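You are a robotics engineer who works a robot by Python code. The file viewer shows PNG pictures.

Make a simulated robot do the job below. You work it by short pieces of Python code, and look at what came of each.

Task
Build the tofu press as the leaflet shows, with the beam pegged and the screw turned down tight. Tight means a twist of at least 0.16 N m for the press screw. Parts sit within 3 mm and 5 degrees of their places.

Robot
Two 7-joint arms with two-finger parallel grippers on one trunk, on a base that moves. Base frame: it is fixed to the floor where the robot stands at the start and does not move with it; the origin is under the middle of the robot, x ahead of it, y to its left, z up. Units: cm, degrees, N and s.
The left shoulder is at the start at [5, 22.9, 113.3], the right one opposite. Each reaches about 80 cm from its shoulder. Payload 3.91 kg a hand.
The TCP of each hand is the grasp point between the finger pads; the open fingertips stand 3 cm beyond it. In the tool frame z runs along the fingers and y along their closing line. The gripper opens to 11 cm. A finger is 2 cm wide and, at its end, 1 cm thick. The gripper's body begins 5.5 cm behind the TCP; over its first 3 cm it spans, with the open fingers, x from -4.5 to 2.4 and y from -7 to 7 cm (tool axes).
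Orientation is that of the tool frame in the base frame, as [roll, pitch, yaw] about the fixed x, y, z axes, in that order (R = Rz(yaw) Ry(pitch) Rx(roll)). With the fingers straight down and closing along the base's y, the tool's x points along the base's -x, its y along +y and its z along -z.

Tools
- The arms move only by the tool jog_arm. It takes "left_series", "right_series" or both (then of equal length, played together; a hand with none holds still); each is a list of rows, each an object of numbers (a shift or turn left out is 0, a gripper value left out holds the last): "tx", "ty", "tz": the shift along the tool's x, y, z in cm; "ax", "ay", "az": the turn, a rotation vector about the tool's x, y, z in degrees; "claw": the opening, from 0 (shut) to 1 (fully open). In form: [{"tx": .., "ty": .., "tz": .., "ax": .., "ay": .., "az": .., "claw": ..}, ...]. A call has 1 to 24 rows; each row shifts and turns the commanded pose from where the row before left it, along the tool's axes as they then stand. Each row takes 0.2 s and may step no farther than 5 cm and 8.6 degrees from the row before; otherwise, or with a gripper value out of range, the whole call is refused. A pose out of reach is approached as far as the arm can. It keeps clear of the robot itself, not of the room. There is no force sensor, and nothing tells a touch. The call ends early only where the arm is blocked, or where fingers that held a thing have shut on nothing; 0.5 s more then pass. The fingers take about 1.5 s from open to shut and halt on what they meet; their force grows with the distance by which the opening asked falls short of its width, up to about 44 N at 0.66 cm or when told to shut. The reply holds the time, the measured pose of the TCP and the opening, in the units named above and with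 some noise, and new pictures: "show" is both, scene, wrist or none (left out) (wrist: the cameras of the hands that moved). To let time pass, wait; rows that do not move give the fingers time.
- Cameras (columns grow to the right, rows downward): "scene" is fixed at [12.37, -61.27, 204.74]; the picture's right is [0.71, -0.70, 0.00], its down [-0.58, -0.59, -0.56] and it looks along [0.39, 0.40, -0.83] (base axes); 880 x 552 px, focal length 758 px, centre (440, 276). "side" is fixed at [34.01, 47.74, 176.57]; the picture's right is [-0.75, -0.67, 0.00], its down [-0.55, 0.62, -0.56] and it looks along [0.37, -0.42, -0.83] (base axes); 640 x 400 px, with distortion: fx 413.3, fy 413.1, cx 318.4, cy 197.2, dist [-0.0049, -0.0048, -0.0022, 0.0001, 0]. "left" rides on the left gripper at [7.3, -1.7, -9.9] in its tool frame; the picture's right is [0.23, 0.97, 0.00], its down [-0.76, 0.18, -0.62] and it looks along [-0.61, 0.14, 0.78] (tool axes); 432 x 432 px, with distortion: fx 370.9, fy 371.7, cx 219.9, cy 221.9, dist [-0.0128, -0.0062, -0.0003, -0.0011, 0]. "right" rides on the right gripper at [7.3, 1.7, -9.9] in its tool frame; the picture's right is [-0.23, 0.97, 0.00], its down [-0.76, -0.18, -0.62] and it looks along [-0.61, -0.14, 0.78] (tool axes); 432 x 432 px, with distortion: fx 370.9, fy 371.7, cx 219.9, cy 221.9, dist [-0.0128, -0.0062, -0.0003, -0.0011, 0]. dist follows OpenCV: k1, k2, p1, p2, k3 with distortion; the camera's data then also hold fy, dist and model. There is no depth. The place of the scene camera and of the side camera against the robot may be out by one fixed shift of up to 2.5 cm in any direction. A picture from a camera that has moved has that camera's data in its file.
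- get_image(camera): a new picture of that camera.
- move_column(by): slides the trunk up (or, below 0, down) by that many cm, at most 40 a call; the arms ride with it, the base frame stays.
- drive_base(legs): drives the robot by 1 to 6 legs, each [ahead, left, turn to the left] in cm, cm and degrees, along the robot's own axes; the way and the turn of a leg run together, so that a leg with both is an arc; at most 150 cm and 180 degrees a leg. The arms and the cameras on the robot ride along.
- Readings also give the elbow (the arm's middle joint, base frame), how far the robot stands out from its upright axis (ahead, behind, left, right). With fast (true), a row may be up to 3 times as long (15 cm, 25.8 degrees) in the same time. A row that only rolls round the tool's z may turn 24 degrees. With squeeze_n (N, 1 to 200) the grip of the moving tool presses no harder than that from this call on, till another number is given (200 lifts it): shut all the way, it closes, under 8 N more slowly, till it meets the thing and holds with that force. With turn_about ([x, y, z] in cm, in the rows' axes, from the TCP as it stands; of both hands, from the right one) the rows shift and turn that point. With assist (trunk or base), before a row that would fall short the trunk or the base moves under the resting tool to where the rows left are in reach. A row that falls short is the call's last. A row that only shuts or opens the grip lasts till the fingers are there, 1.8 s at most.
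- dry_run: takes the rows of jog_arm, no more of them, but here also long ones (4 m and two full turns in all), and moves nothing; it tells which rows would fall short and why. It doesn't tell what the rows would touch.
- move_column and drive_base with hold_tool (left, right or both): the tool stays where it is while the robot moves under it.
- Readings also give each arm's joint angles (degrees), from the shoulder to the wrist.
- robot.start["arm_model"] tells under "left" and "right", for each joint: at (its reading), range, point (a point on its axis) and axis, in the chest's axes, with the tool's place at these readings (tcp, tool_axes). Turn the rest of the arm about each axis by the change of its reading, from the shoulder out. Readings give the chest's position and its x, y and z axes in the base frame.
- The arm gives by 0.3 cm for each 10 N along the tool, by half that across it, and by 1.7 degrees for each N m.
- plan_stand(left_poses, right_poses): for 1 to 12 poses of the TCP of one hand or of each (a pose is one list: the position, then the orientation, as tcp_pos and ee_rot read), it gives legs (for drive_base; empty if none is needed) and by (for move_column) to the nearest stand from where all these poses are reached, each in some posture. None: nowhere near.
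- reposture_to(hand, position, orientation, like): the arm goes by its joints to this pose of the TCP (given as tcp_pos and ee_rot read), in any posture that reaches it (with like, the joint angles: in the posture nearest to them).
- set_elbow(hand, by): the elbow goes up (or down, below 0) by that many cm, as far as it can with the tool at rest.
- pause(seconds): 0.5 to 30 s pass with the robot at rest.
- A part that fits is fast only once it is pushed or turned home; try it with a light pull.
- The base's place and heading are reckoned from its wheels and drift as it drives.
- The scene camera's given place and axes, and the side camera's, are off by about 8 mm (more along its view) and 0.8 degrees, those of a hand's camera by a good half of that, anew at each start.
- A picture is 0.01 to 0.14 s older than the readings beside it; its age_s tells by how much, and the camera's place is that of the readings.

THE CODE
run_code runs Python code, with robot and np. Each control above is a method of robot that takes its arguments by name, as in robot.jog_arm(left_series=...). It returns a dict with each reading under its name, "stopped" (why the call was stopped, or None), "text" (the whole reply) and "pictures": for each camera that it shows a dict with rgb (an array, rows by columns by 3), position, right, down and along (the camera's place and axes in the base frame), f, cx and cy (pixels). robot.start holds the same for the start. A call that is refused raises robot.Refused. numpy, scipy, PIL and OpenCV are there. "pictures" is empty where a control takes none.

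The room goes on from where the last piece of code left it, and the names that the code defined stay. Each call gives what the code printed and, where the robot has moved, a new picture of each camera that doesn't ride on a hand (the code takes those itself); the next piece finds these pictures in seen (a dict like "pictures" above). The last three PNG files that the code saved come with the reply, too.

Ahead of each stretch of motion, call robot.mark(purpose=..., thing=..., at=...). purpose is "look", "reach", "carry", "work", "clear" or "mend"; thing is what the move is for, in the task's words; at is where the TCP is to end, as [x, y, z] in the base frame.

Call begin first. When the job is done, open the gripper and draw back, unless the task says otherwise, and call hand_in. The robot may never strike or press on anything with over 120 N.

Request:
begin()

```text
The code runs in /workdir/runs/start0.
t: 0.0
left_tcp_pos: [31.24, 16.41, 112.39]
left_ee_rot: [180.0, 0.0, -179.8]
left_width: 11.02
left_joint angles: [99.2, 44.0, -61.1, 123.3, -63.1, 114.6, -92.9]
left_elbow: [28.29, 42.93, 118.05]
right_tcp_pos: [40.63, -8.91, 110.66]
right_ee_rot: [180.0, 0.0, 179.9]
right_width: 10.99
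right_joint angles: [117.2, 30.2, -93.3, 101.7, -64.9, 95.3, -107.9]
right_elbow: [29.97, -36.82, 125.79]
trunk travel left (down, up): [-35.3, 15.0]
robot x, y, heading: [-0.12, -0.16, -0.0]
stands out: [45.2, 29.5, 50.1, 42.5]
chest position: [-0.06, -0.01, 113.4]
chest axes: [[1.0, 0.0, 0.0], [0.0, 1.0, 0.0], [0.0, 0.0, 1.0]]
at 0 s; pictures: scene, side
```

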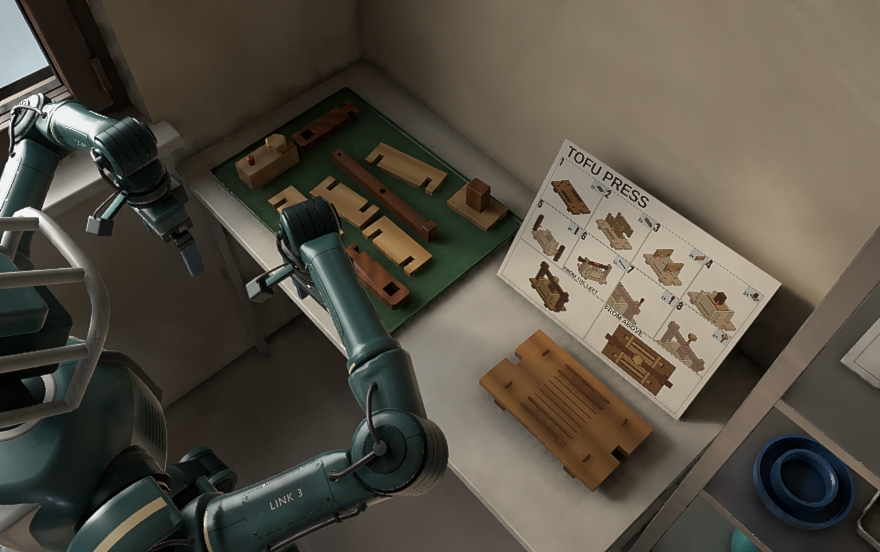

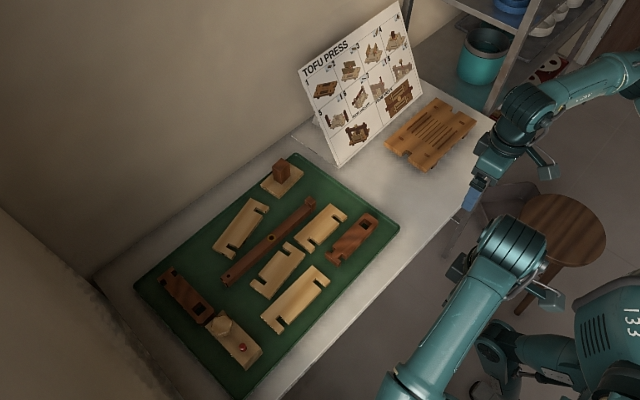

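```python
from PIL import Image
import cv2
print(robot.start.keys())
for k,v in robot.start['pictures'].items():
    print(k,{a:(b if a!='rgb' else b.shape) for a,b in v.items()})
print(robot.start['arm_model'])
def crop(p,box,s,name):
    im=Image.fromarray(p['rgb'] if isinstance(p,dict) else p).crop(box)
    im=im.resize((int(im.width*s),int(im.height*s)),Image.LANCZOS); im.save(name)
S0=robot.start['pictures']['scene']; D0=robot.start['pictures']['side']
crop(S0,(490,130,790,430),4,'a.png')
crop(S0,(200,80,530,340),4,'b.png')
crop(D0,(125,140,410,400),4,'c.png')
```

```text
dict_keys(['stopped', 'text', 't', 'left_tcp_pos', 'left_ee_rot', 'left_width', 'left_joint angles', 'left_elbow', 'right_tcp_pos', 'right_ee_rot', 'right_width', 'right_joint angles', 'right_elbow', 'trunk travel left (down, up)', 'robot x, y, heading', 'stands out', 'chest position', 'chest axes', 'pictures', 'arm_model'])
scene {'position': array([ 12.37, -61.27, 204.74]), 'right': array([ 0.7127, -0.7015,  0.    ]), 'down': array([-0.5806, -0.5898, -0.5613]), 'along': array([ 0.3937,  0.4   , -0.8276]), 'f': 758.3, 'cx': 440.0, 'cy': 276.0, 'age_s': 0.064, 'rgb': (552, 880, 3)}
right {'position': array([ 33.52,  -7.22, 120.48]), 'right': array([2.281e-01, 9.736e-01, 2.000e-04]), 'down': array([ 0.7605, -0.1784,  0.6244]), 'along': array([ 0.608 , -0.1422, -0.7811]), 'f': 370.9, 'cx': 219.9, 'cy': 221.9, 'fy': 371.7, 'dist': array([-0.0128, -0.0062, -0.0003, -0.0011,  0.    ]), 'model': 'radial', 'age_s': 0.051, 'rgb': (432, 432, 3)}
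left {'position': array([ 23.94,  14.73, 122.38]), 'right': array([-2.274e-01,  9.738e-01, -7.000e-04]), 'down': array([0.7605, 0.1781, 0.6245]), 'along': array([ 0.6083,  0.1415, -0.781 ]), 'f': 370.9, 'cx': 219.9, 'cy': 221.9, 'fy': 371.7, 'dist': array([-0.0128, -0.0062, -0.0003, -0.0011,  0.    ]), 'model': 'radial', 'age_s': 0.036, 'rgb': (432, 432, 3)}
side {'position': array([ 34.01,  47.74, 176.57]), 'right': array([-0.7456, -0.6664,  0.    ]), 'down': array([-0.5521,  0.6177, -0.56  ]), 'along': array([ 0.3732, -0.4175, -0.8285]), 'f': 413.3, 'cx': 318.4, 'cy': 197.2, 'fy': 413.1, 'dist': array([-0.0049, -0.0048, -0.0022,  0.0001,  0.    ]), 'model': 'radial', 'age_s': 0.112, 'rgb': (400, 640, 3)}
{'left': {'at': [99.2, 43.97, -61.12, 123.34, -63.08, 114.56, -92.87], 'range': [[-66.0, 170.0], [-23.0, 147.0], [-147.0, 147.0], [2.0, 144.0], [-164.0, 164.0], [-115.0, 115.0], [-172.0, 172.0]], 'point': [[5.0, 16.46, 0.0], [5.0, 22.9, 0.0], [11.61, 29.36, 1.07], [28.07, 43.16, 4.72], [30.28, 34.91, 9.54], [31.22, 16.39, 18.03], [31.22, 16.38, 12.53]], 'axis': [[0.0, -1.0, 0.0], [-0.16, 0.0, 0.9871], [-0.7104, -0.6943, -0.1151], [0.4711, -0.3477, -0.8107], [-0.0463, 0.908, -0.4163], [0.9987, 0.051, 0.0], [-0.0001, 0.0007, 1.0]], 'slides': [False, False, False, False, False, False, False], 'tcp': [31.22, 16.38, -0.97], 'tool_axes': [[-1.0, -0.001, -0.0001], [-0.001, 1.0, -0.0007], [0.0001, -0.0007, -1.0]]}, 'right': {'at': [117.19, 30.15, -93.35, 101.71, -64.89, 95.34, -107.89], 'range': [[-66.0, 170.0], [-23.0, 147.0], [-147.0, 147.0], [2.0, 144.0], [-164.0, 164.0], [-115.0, 115.0], [-172.0, 172.0]], 'point': [[5.0, -16.46, 0.0], [5.0, -22.9, 0.0], [12.15, -27.57, 3.67], [29.79, -36.75, 12.6], [34.43, -28.29, 14.35], [40.69, -8.96, 16.25], [40.69, -8.96, 10.75]], 'axis':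 [[0.0, -1.0, 0.0], [0.457, 0.0, -0.8895], [0.7691, -0.5023, 0.3951], [-0.4301, 0.0505, 0.9014], [0.3069, 0.9472, 0.0933], [-0.9513, 0.3082, -0.0004], [0.0004, 0.0001, -1.0]], 'slides': [False, False, False, False, False, False, False], 'tcp': [40.7, -8.96, -2.75], 'tool_axes': [[-1.0, 0.001, -0.0004], [0.001, 1.0, 0.0001], [0.0004, 0.0001, -1.0]]}}
at 0 s; pictures: a.png, b.png, c.png
```

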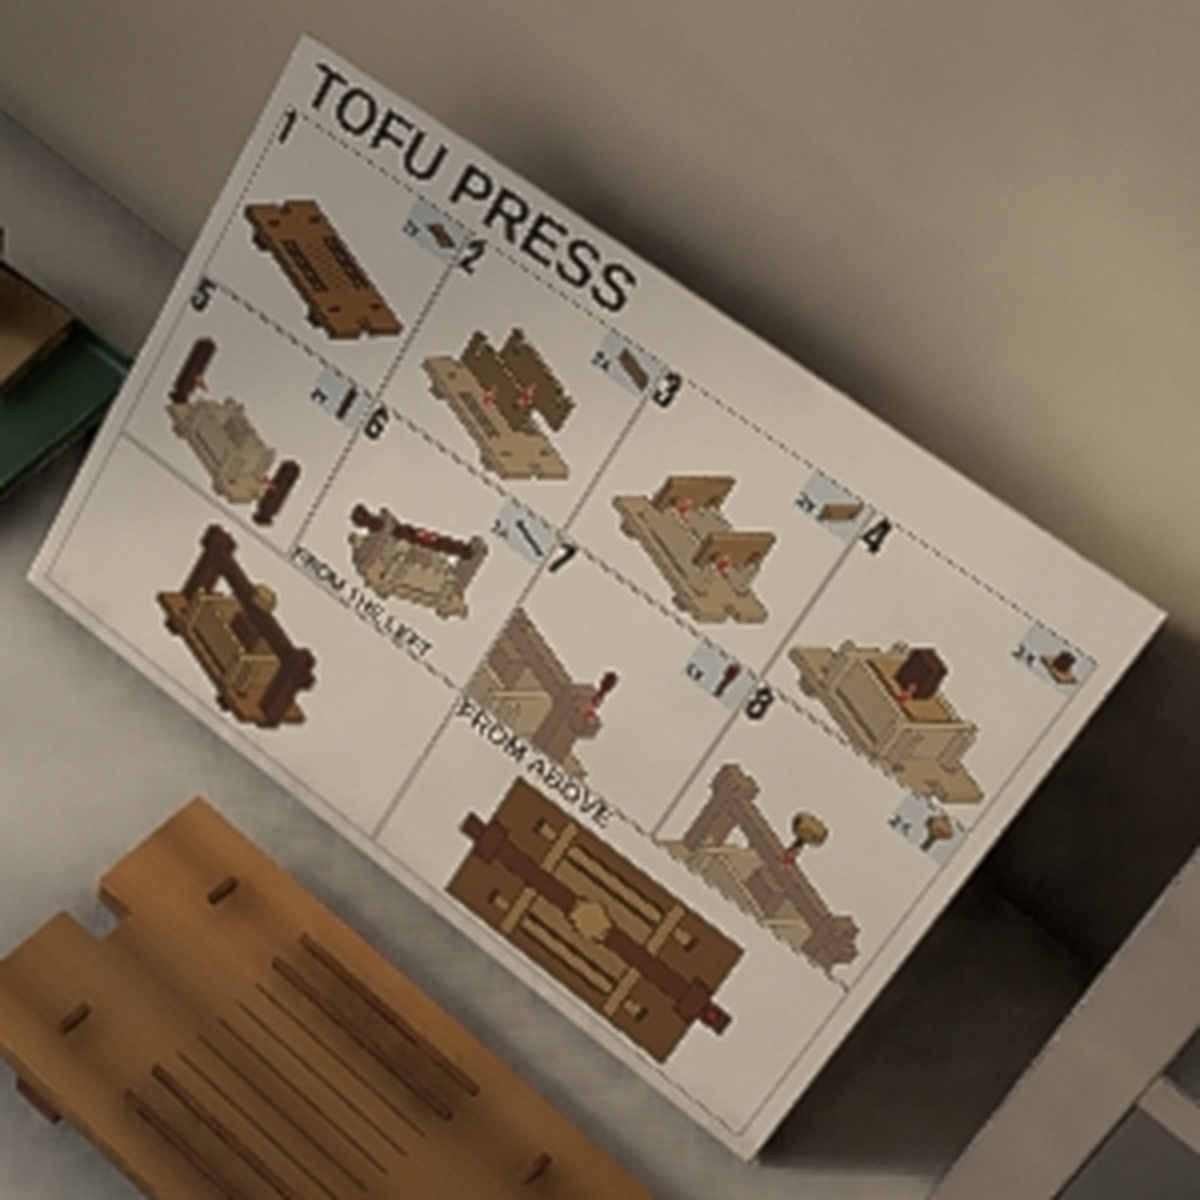

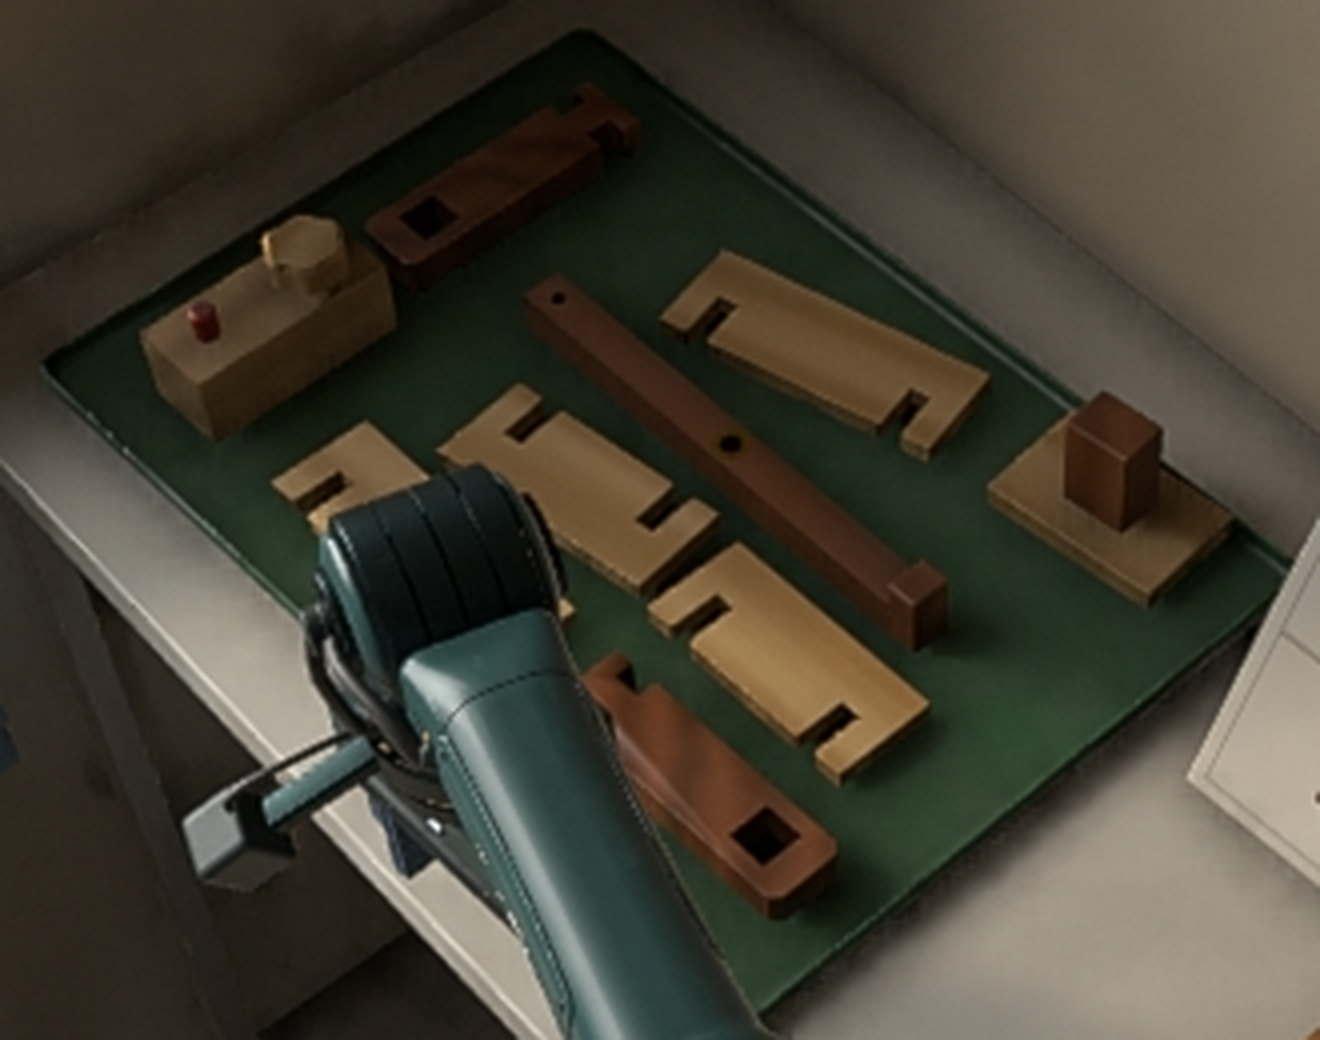

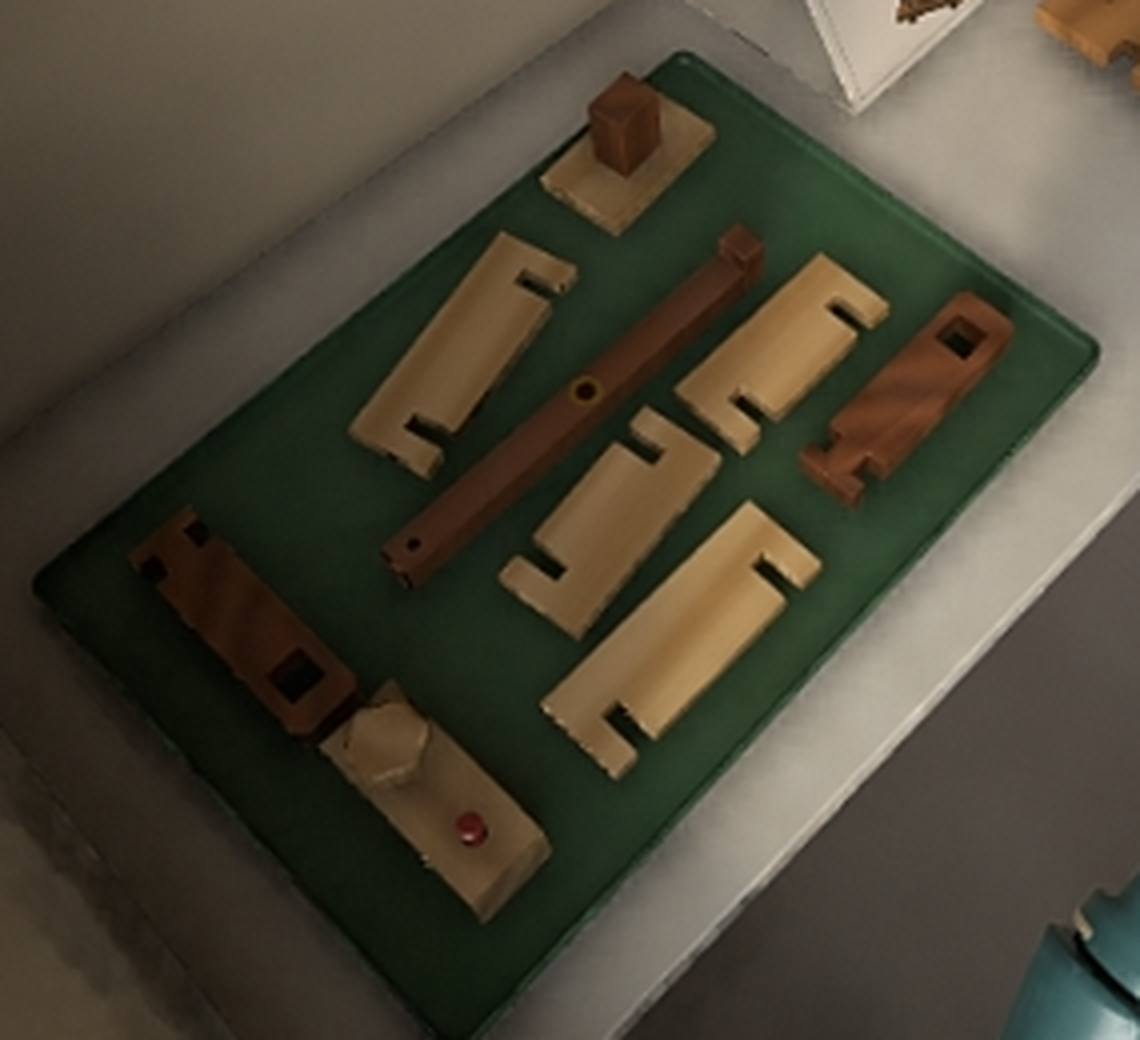

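```python
def avg(cam,n=6):
    ims=[];p=None
    for i in range(n):
        r=robot.get_image(camera=cam); p=r['pictures'][cam]; ims.append(p['rgb'].astype(np.float32))
    p=dict(p); p['rgb']=np.clip(np.mean(ims,0)+.5,0,255).astype(np.uint8); p['t']=r.get('t'); return p
S0=avg('scene',8); D0=avg('side',8); L0=avg('left',3); R0=avg('right',3)
print(R0['t'])
src=np.float32([[566,139],[782,283],[678,420.5],[497,274.5]])
W,H=1500,1100
M=cv2.getPerspectiveTransform(src,np.float32([[0,0],[W,0],[W,H],[0,H]]))
Image.fromarray(cv2.warpPerspective(S0['rgb'],M,(W,H),flags=cv2.INTER_LANCZOS4)).save('a.png')
Image.fromarray(np.hstack([L0['rgb'],R0['rgb']])).resize((1728,864),Image.LANCZOS).save('b.png')
crop(S0,(465,315,675,505),6,'c.png')
```

```text
None
at 0 s; pictures: a.png, b.png, c.png
```

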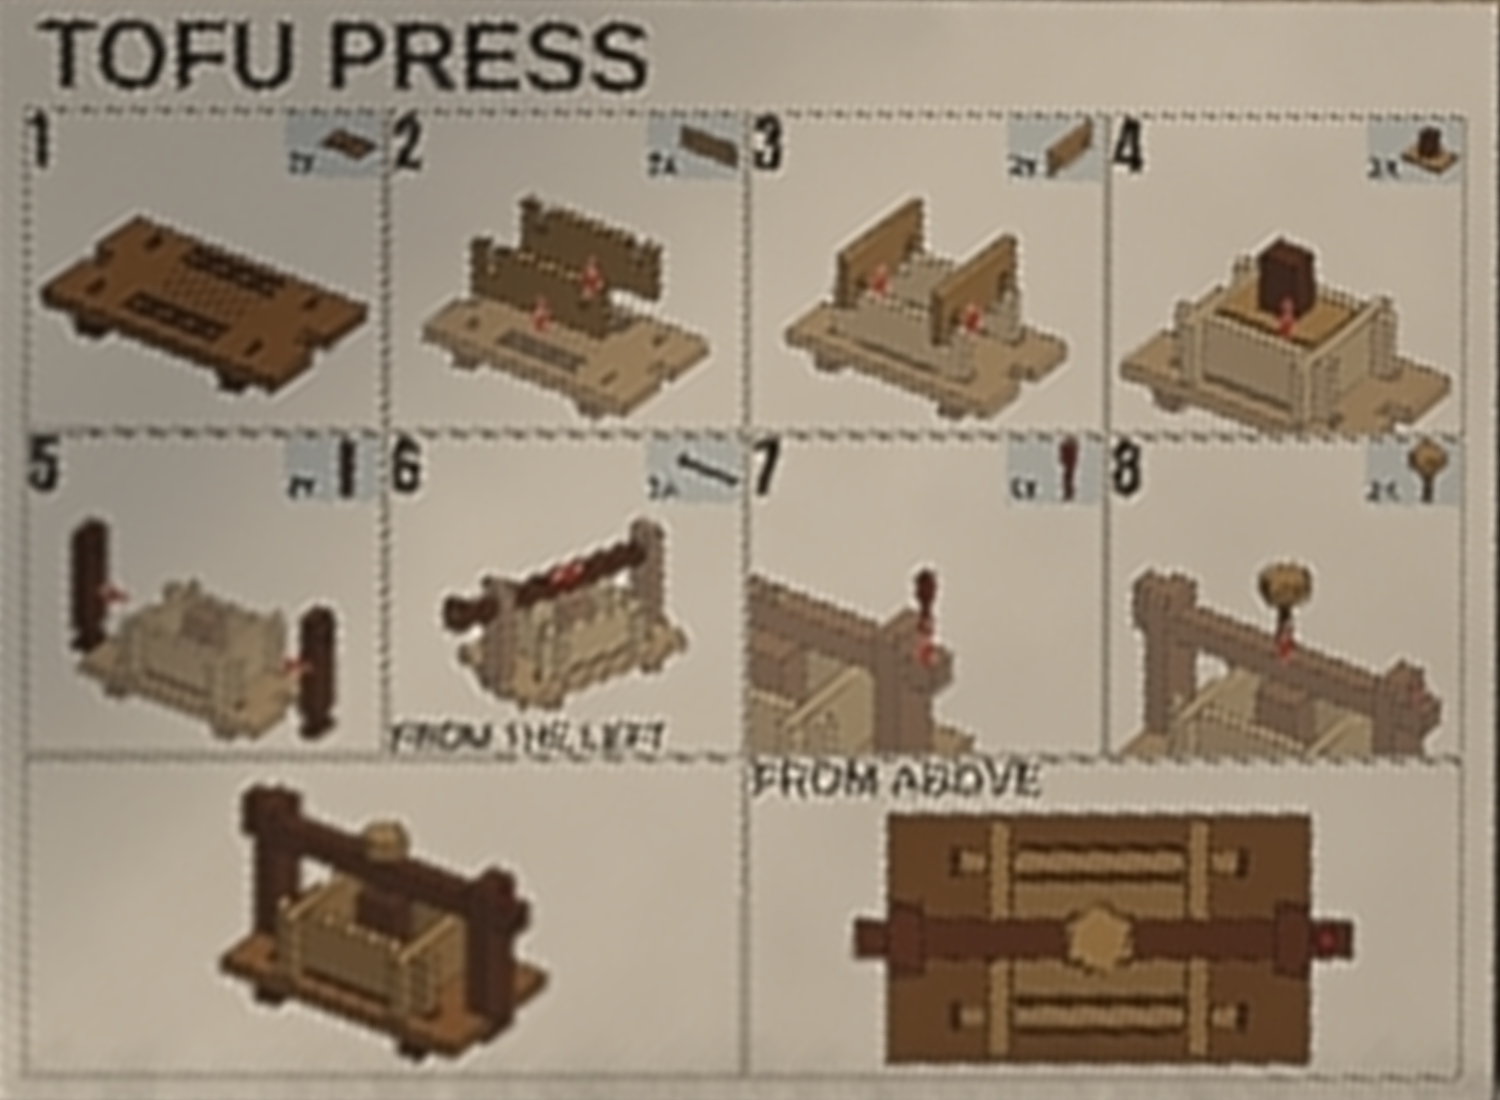

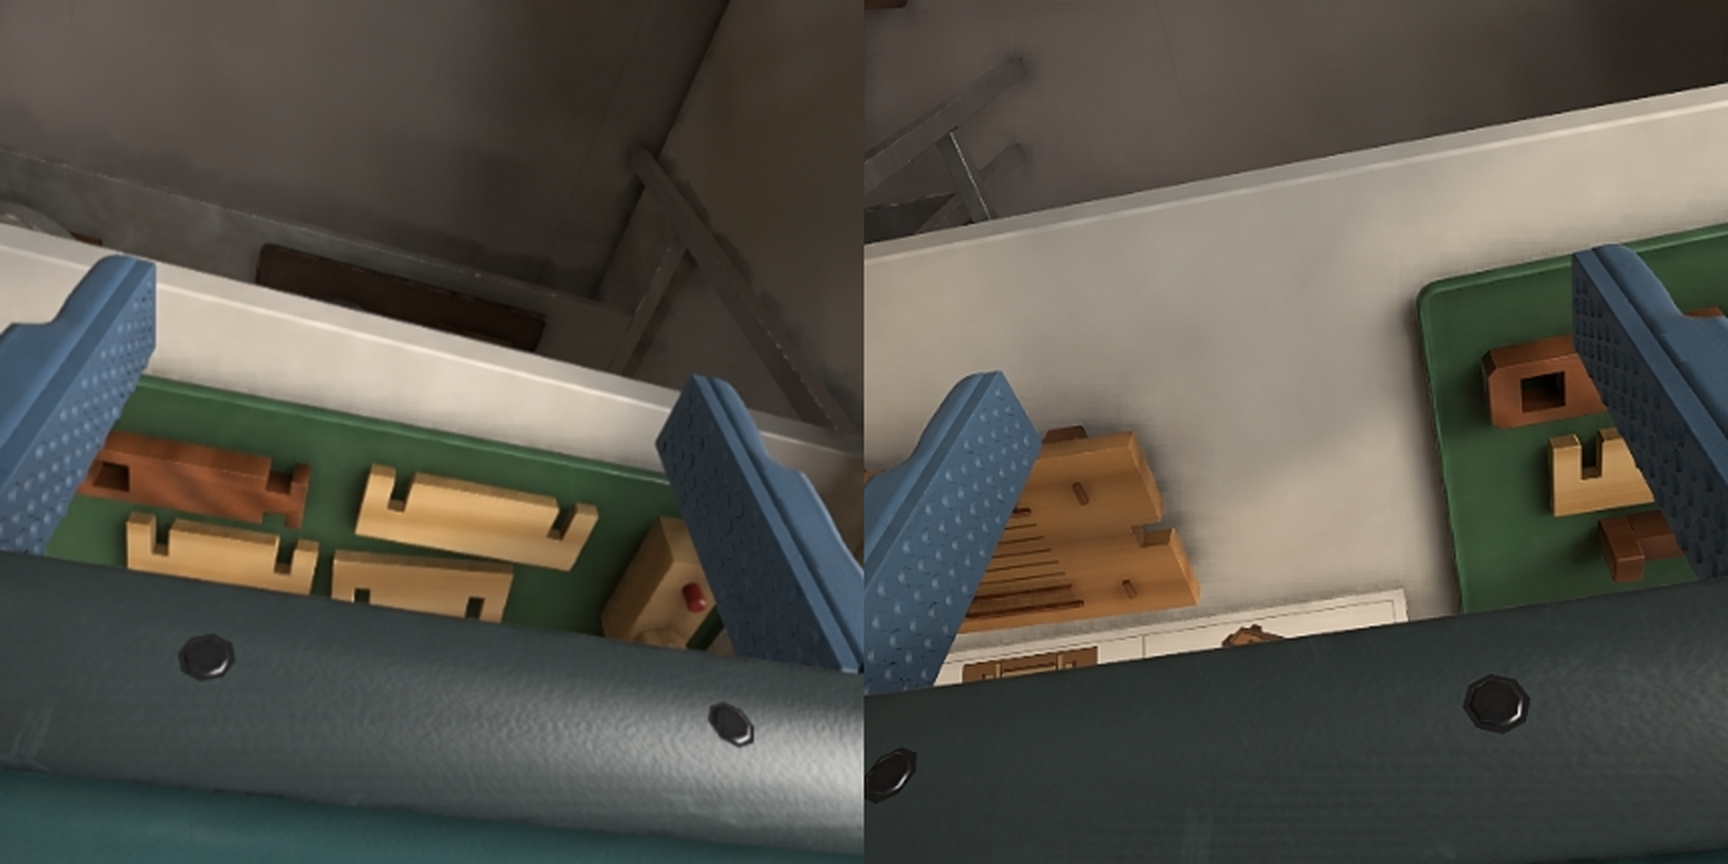

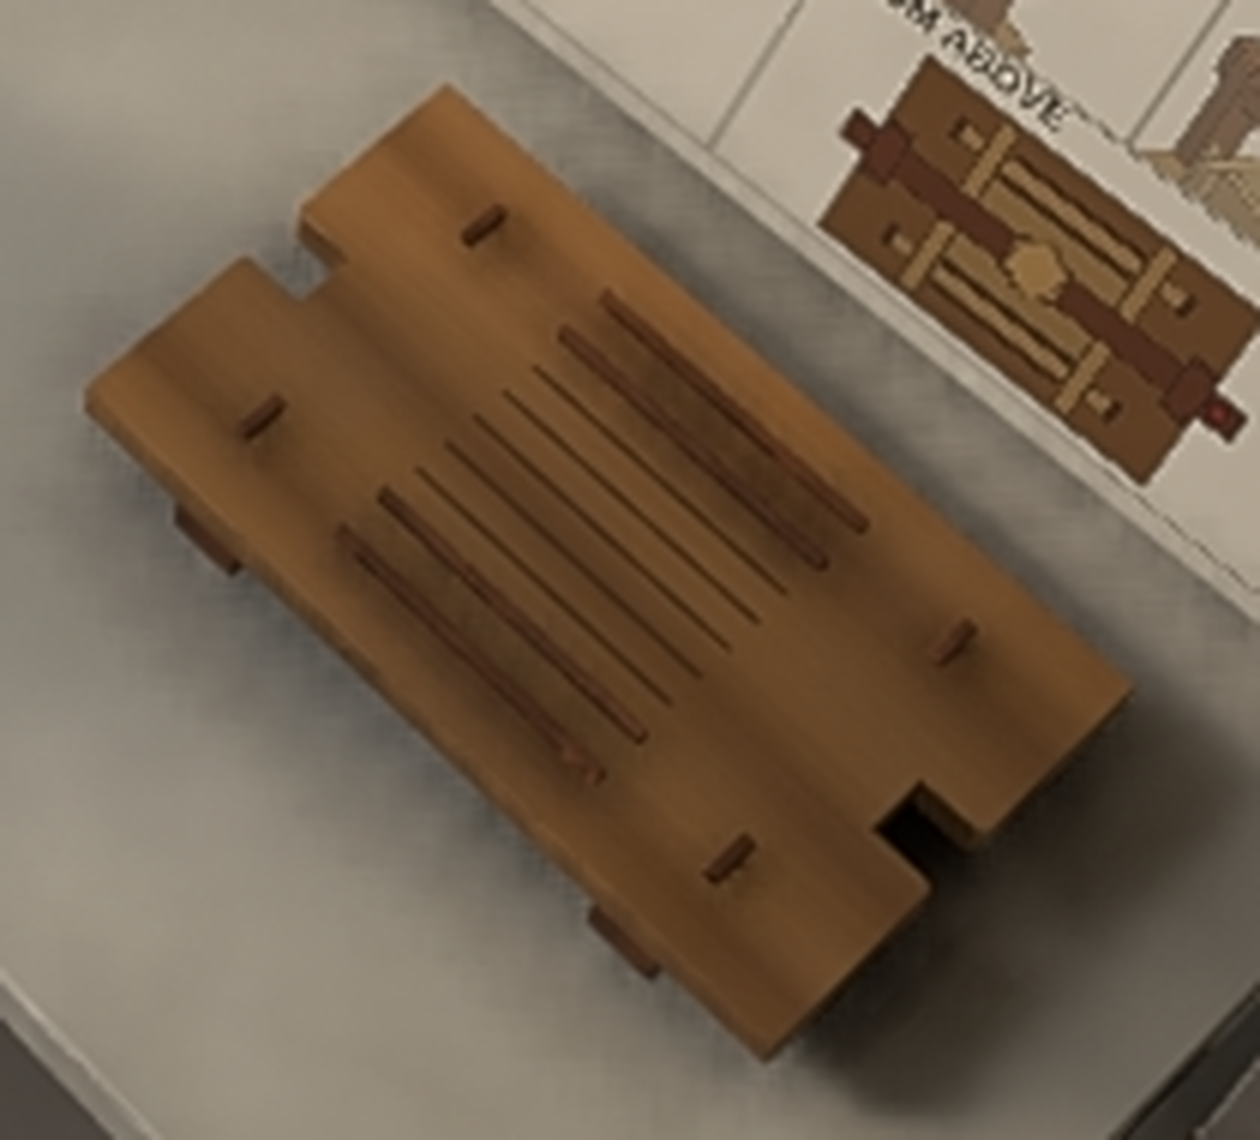

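```python
from scipy.spatial.transform import Rotation as Rot
from scipy.optimize import least_squares
from PIL import ImageDraw
np.set_printoptions(precision=2,suppress=True,linewidth=160)
def camR(p):
    R=np.array([p['right'],p['down'],p['along']],float).T
    u,s,vt=np.linalg.svd(R); return u@vt
def Kof(p): return np.array([[p['f'],0,p['cx']],[0,p.get('fy',p['f']),p['cy']],[0,0,1.]]), np.array(p.get('dist',np.zeros(5)),float)
def proj(p,X):
    X=np.atleast_2d(np.array(X,float)); Y=(X-p['position'])@camR(p)
    x=Y[:,0]/Y[:,2]; y=Y[:,1]/Y[:,2]; K,d=Kof(p); r2=np.minimum(x*x+y*y,4)
    k=1+d[0]*r2+d[1]*r2*r2+d[4]*r2**3
    xd=x*k+2*d[2]*x*y+d[3]*(r2+2*x*x); yd=y*k+d[2]*(r2+2*y*y)+2*d[3]*x*y
    return np.c_[K[0,0]*xd+K[0,2],K[1,1]*yd+K[1,2]]
def ray(p,uv):
    K,d=Kof(p); n=cv2.undistortPoints(np.array(uv,float).reshape(-1,1,2),K,d).reshape(-1,2)
    v=np.c_[n,np.ones(len(n))]@camR(p).T; return v/np.linalg.norm(v,axis=1)[:,None]
def onz(p,uv,z):
    v=ray(p,uv); o=np.array(p['position']); return o+v*((z-o[2])/v[:,2])[:,None]
def tri(obs):
    A=np.zeros((3,3));b=np.zeros(3)
    for p,uv in obs:
        v=ray(p,uv)[0]; P=np.eye(3)-np.outer(v,v); A+=P; b+=P@np.array(p['position'])
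    X=np.linalg.solve(A,b); return X,[float(np.round(np.linalg.norm(proj(p,X)[0]-uv),1)) for p,uv in obs]
def zoom(p,box,s,name=None,gam=1.0,grid=10,pts=None,lines=None):
    a=p['rgb'] if isinstance(p,dict) else p
    a=(255*(a/255.)**gam).astype(np.uint8)
    im=Image.fromarray(a).crop(box); im=im.resize((int(im.width*s),int(im.height*s)),Image.BICUBIC)
    d=ImageDraw.Draw(im)
    f=lambda u,v:((u+.5-box[0])*s,(v+.5-box[1])*s)
    if grid:
        for u in range(-(-box[0]//grid)*grid,box[2],grid):
            x=f(u,0)[0]; d.line([(x,0),(x,8)],fill='yellow'); d.text((x+2,8),str(u),fill='yellow')
            for v in range(-(-box[1]//grid)*grid,box[3],grid):
                x,y=f(u,v); d.ellipse([x-1,y-1,x+1,y+1],fill='cyan')
        for v in range(-(-box[1]//grid)*grid,box[3],grid):
            y=f(0,v)[1]; d.line([(0,y),(8,y)],fill='yellow'); d.text((10,y-5),str(v),fill='yellow')
    if lines is not None:
        for l in lines: d.line([f(*l[0]),f(*l[1])],fill=(l[2] if len(l)>2 else 'lime'))
    if pts is not None:
        for q in pts:
            x,y=f(q[0],q[1]); d.ellipse([x-2,y-2,x+2,y+2],fill='red')
    if name: im.save(name)
    return im
s=lambda x,y:(200+x/4-.5,80+y/4-.5); dd=lambda x,y:(125+x/4-.5,140+y/4-.5)
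pairs={'nut':((731,443),(585,390)),'peghole':((558,298),(414,544)),'peg':((202,310),(470,825)),'tray1':((45,365),(455,1050)),'tray2':((585,32),(35,585)),'LW2a':((724,250),(349,430)),'LW2b':((991,376),(503,232)),'SW1a':((739,541),(676,388)),'SW1b':((930,705),(822,253)),'foll':((989,483),(617,228))}
for k,(a,b) in pairs.items(): print(k,*tri([(S0,s(*a)),(D0,dd(*b))]))
zoom(D0,(375,90,490,185),10,'a.png',.8)
zoom(L0,(0,170,432,340),4,'b.png',.8,20)
zoom(R0,(0,100,432,340),4,'c.png',.8,20)
```

```text
nut [75.17 19.14 86.67] [0.9, 0.7]
peghole [75.32 32.94 86.73] [0.7, 0.7]
peg [59.82 41.84 90.68] [1.0, 1.0]
tray1 [53.87 49.43 85.16] [1.0, 1.1]
tray2 [90.79 49.18 84.89] [0.5, 0.5]
LW2a [84.65 30.39 85.41] [0.5, 0.5]
LW2b [88.56 13.92 85.27] [0.2, 0.2]
SW1a [71.67 14.86 85.48] [0.5, 0.4]
SW1b [71.59  1.   85.19] [0.6, 0.4]
foll [83.12  8.69 85.48] [0.2, 0.2]
at 0 s; pictures: a.png, b.png, c.png
```

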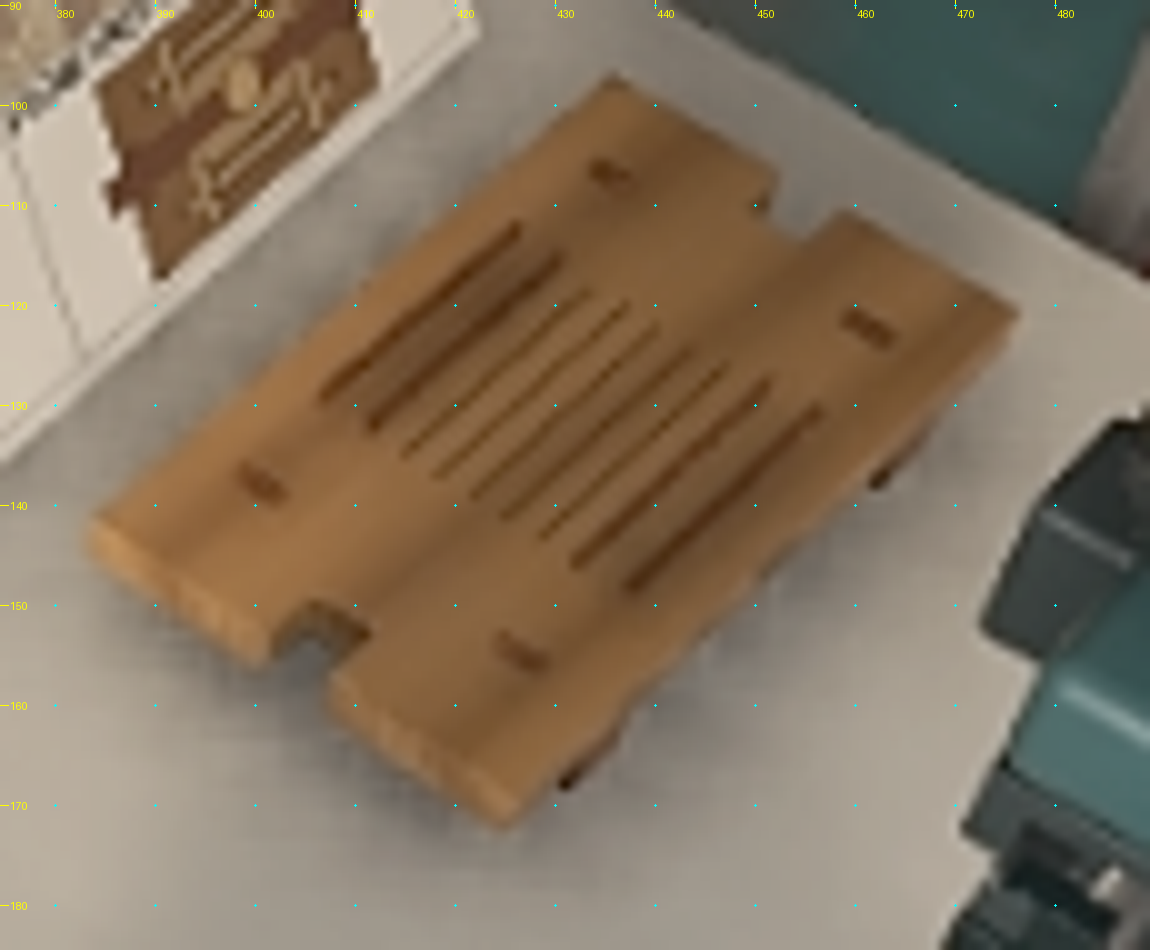

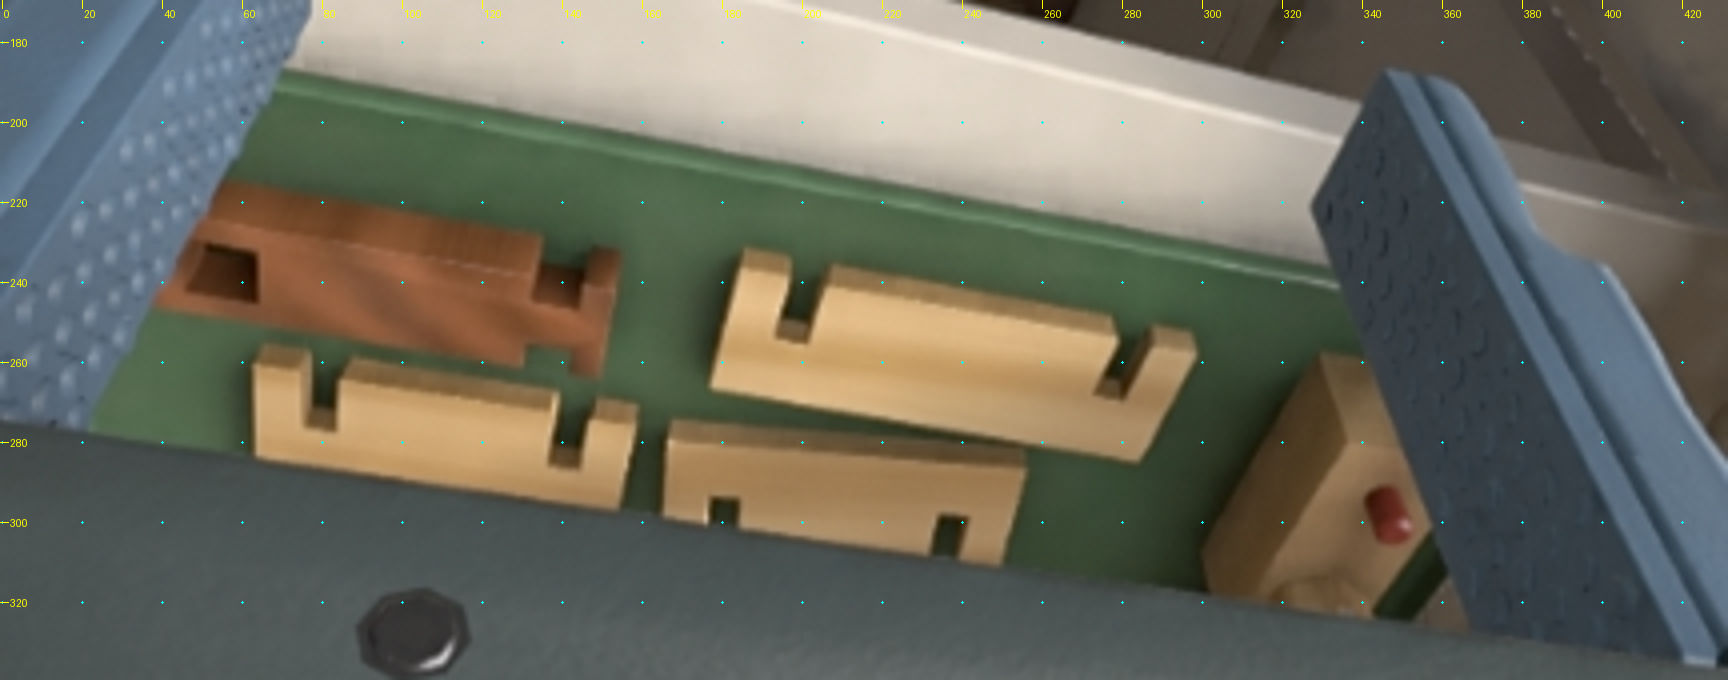

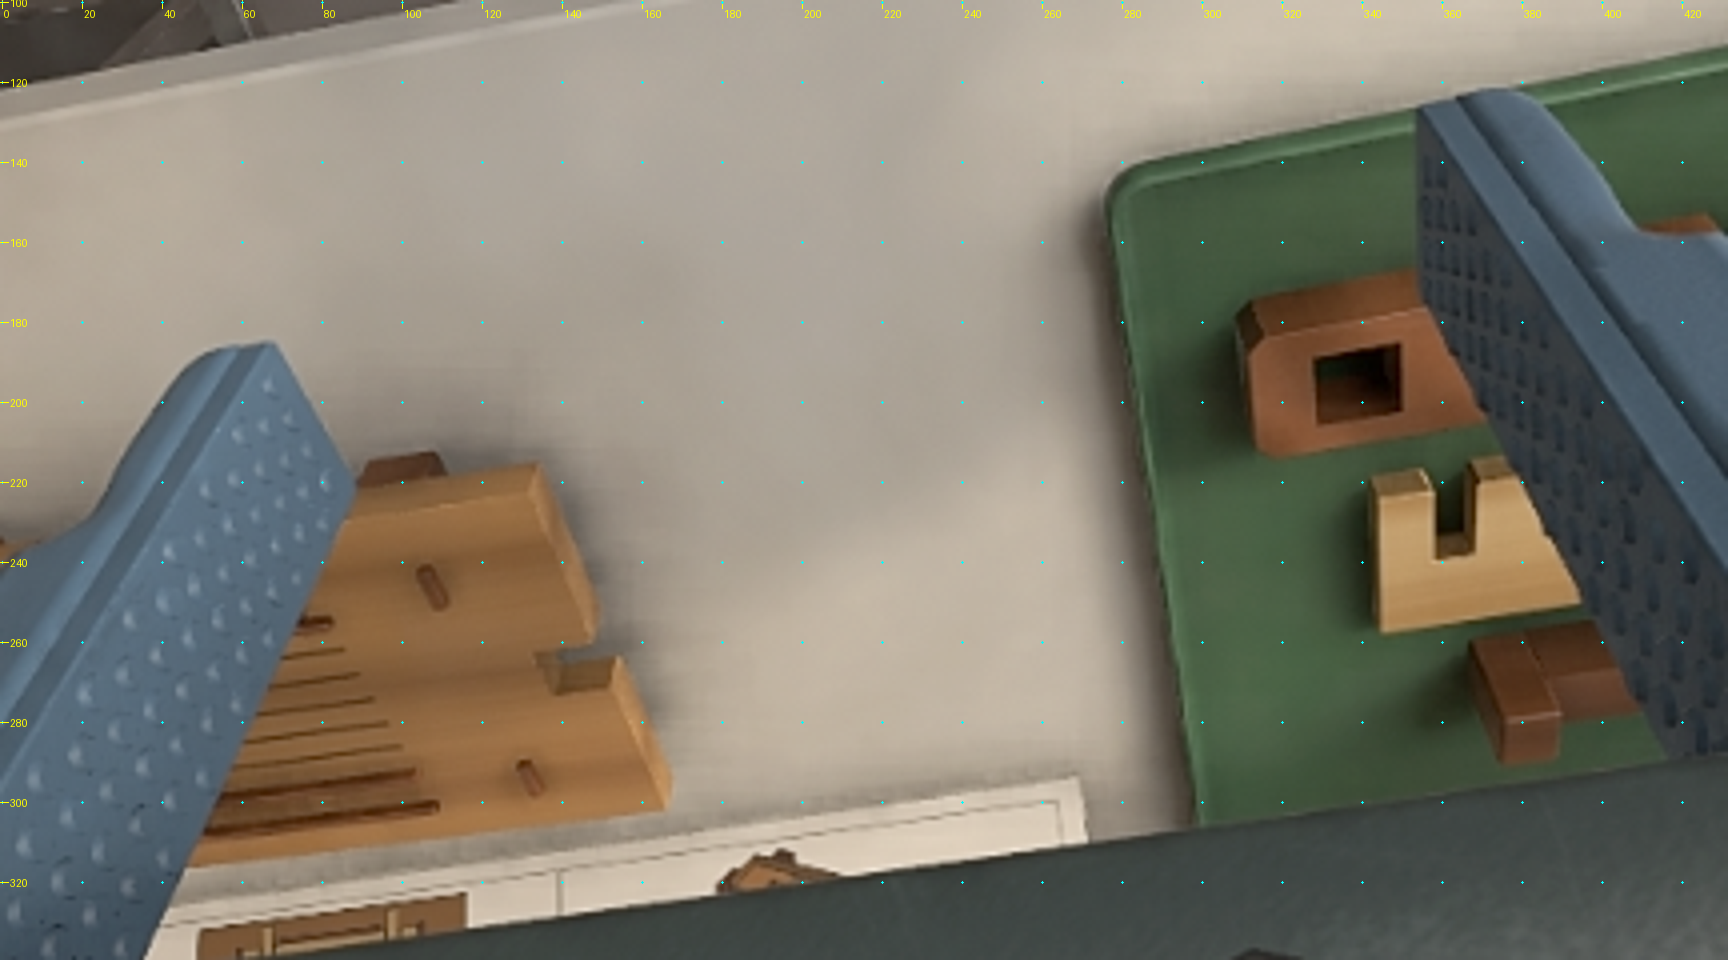

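```python
zoom(S0,(300,130,450,250),10,'a.png',.65)
zoom(S0,(335,200,445,320),10,'b.png',.7)
zoom(D0,(240,190,390,345),9,'c.png',.7)
```

```text
at 0 s; pictures: a.png, b.png, c.png
```

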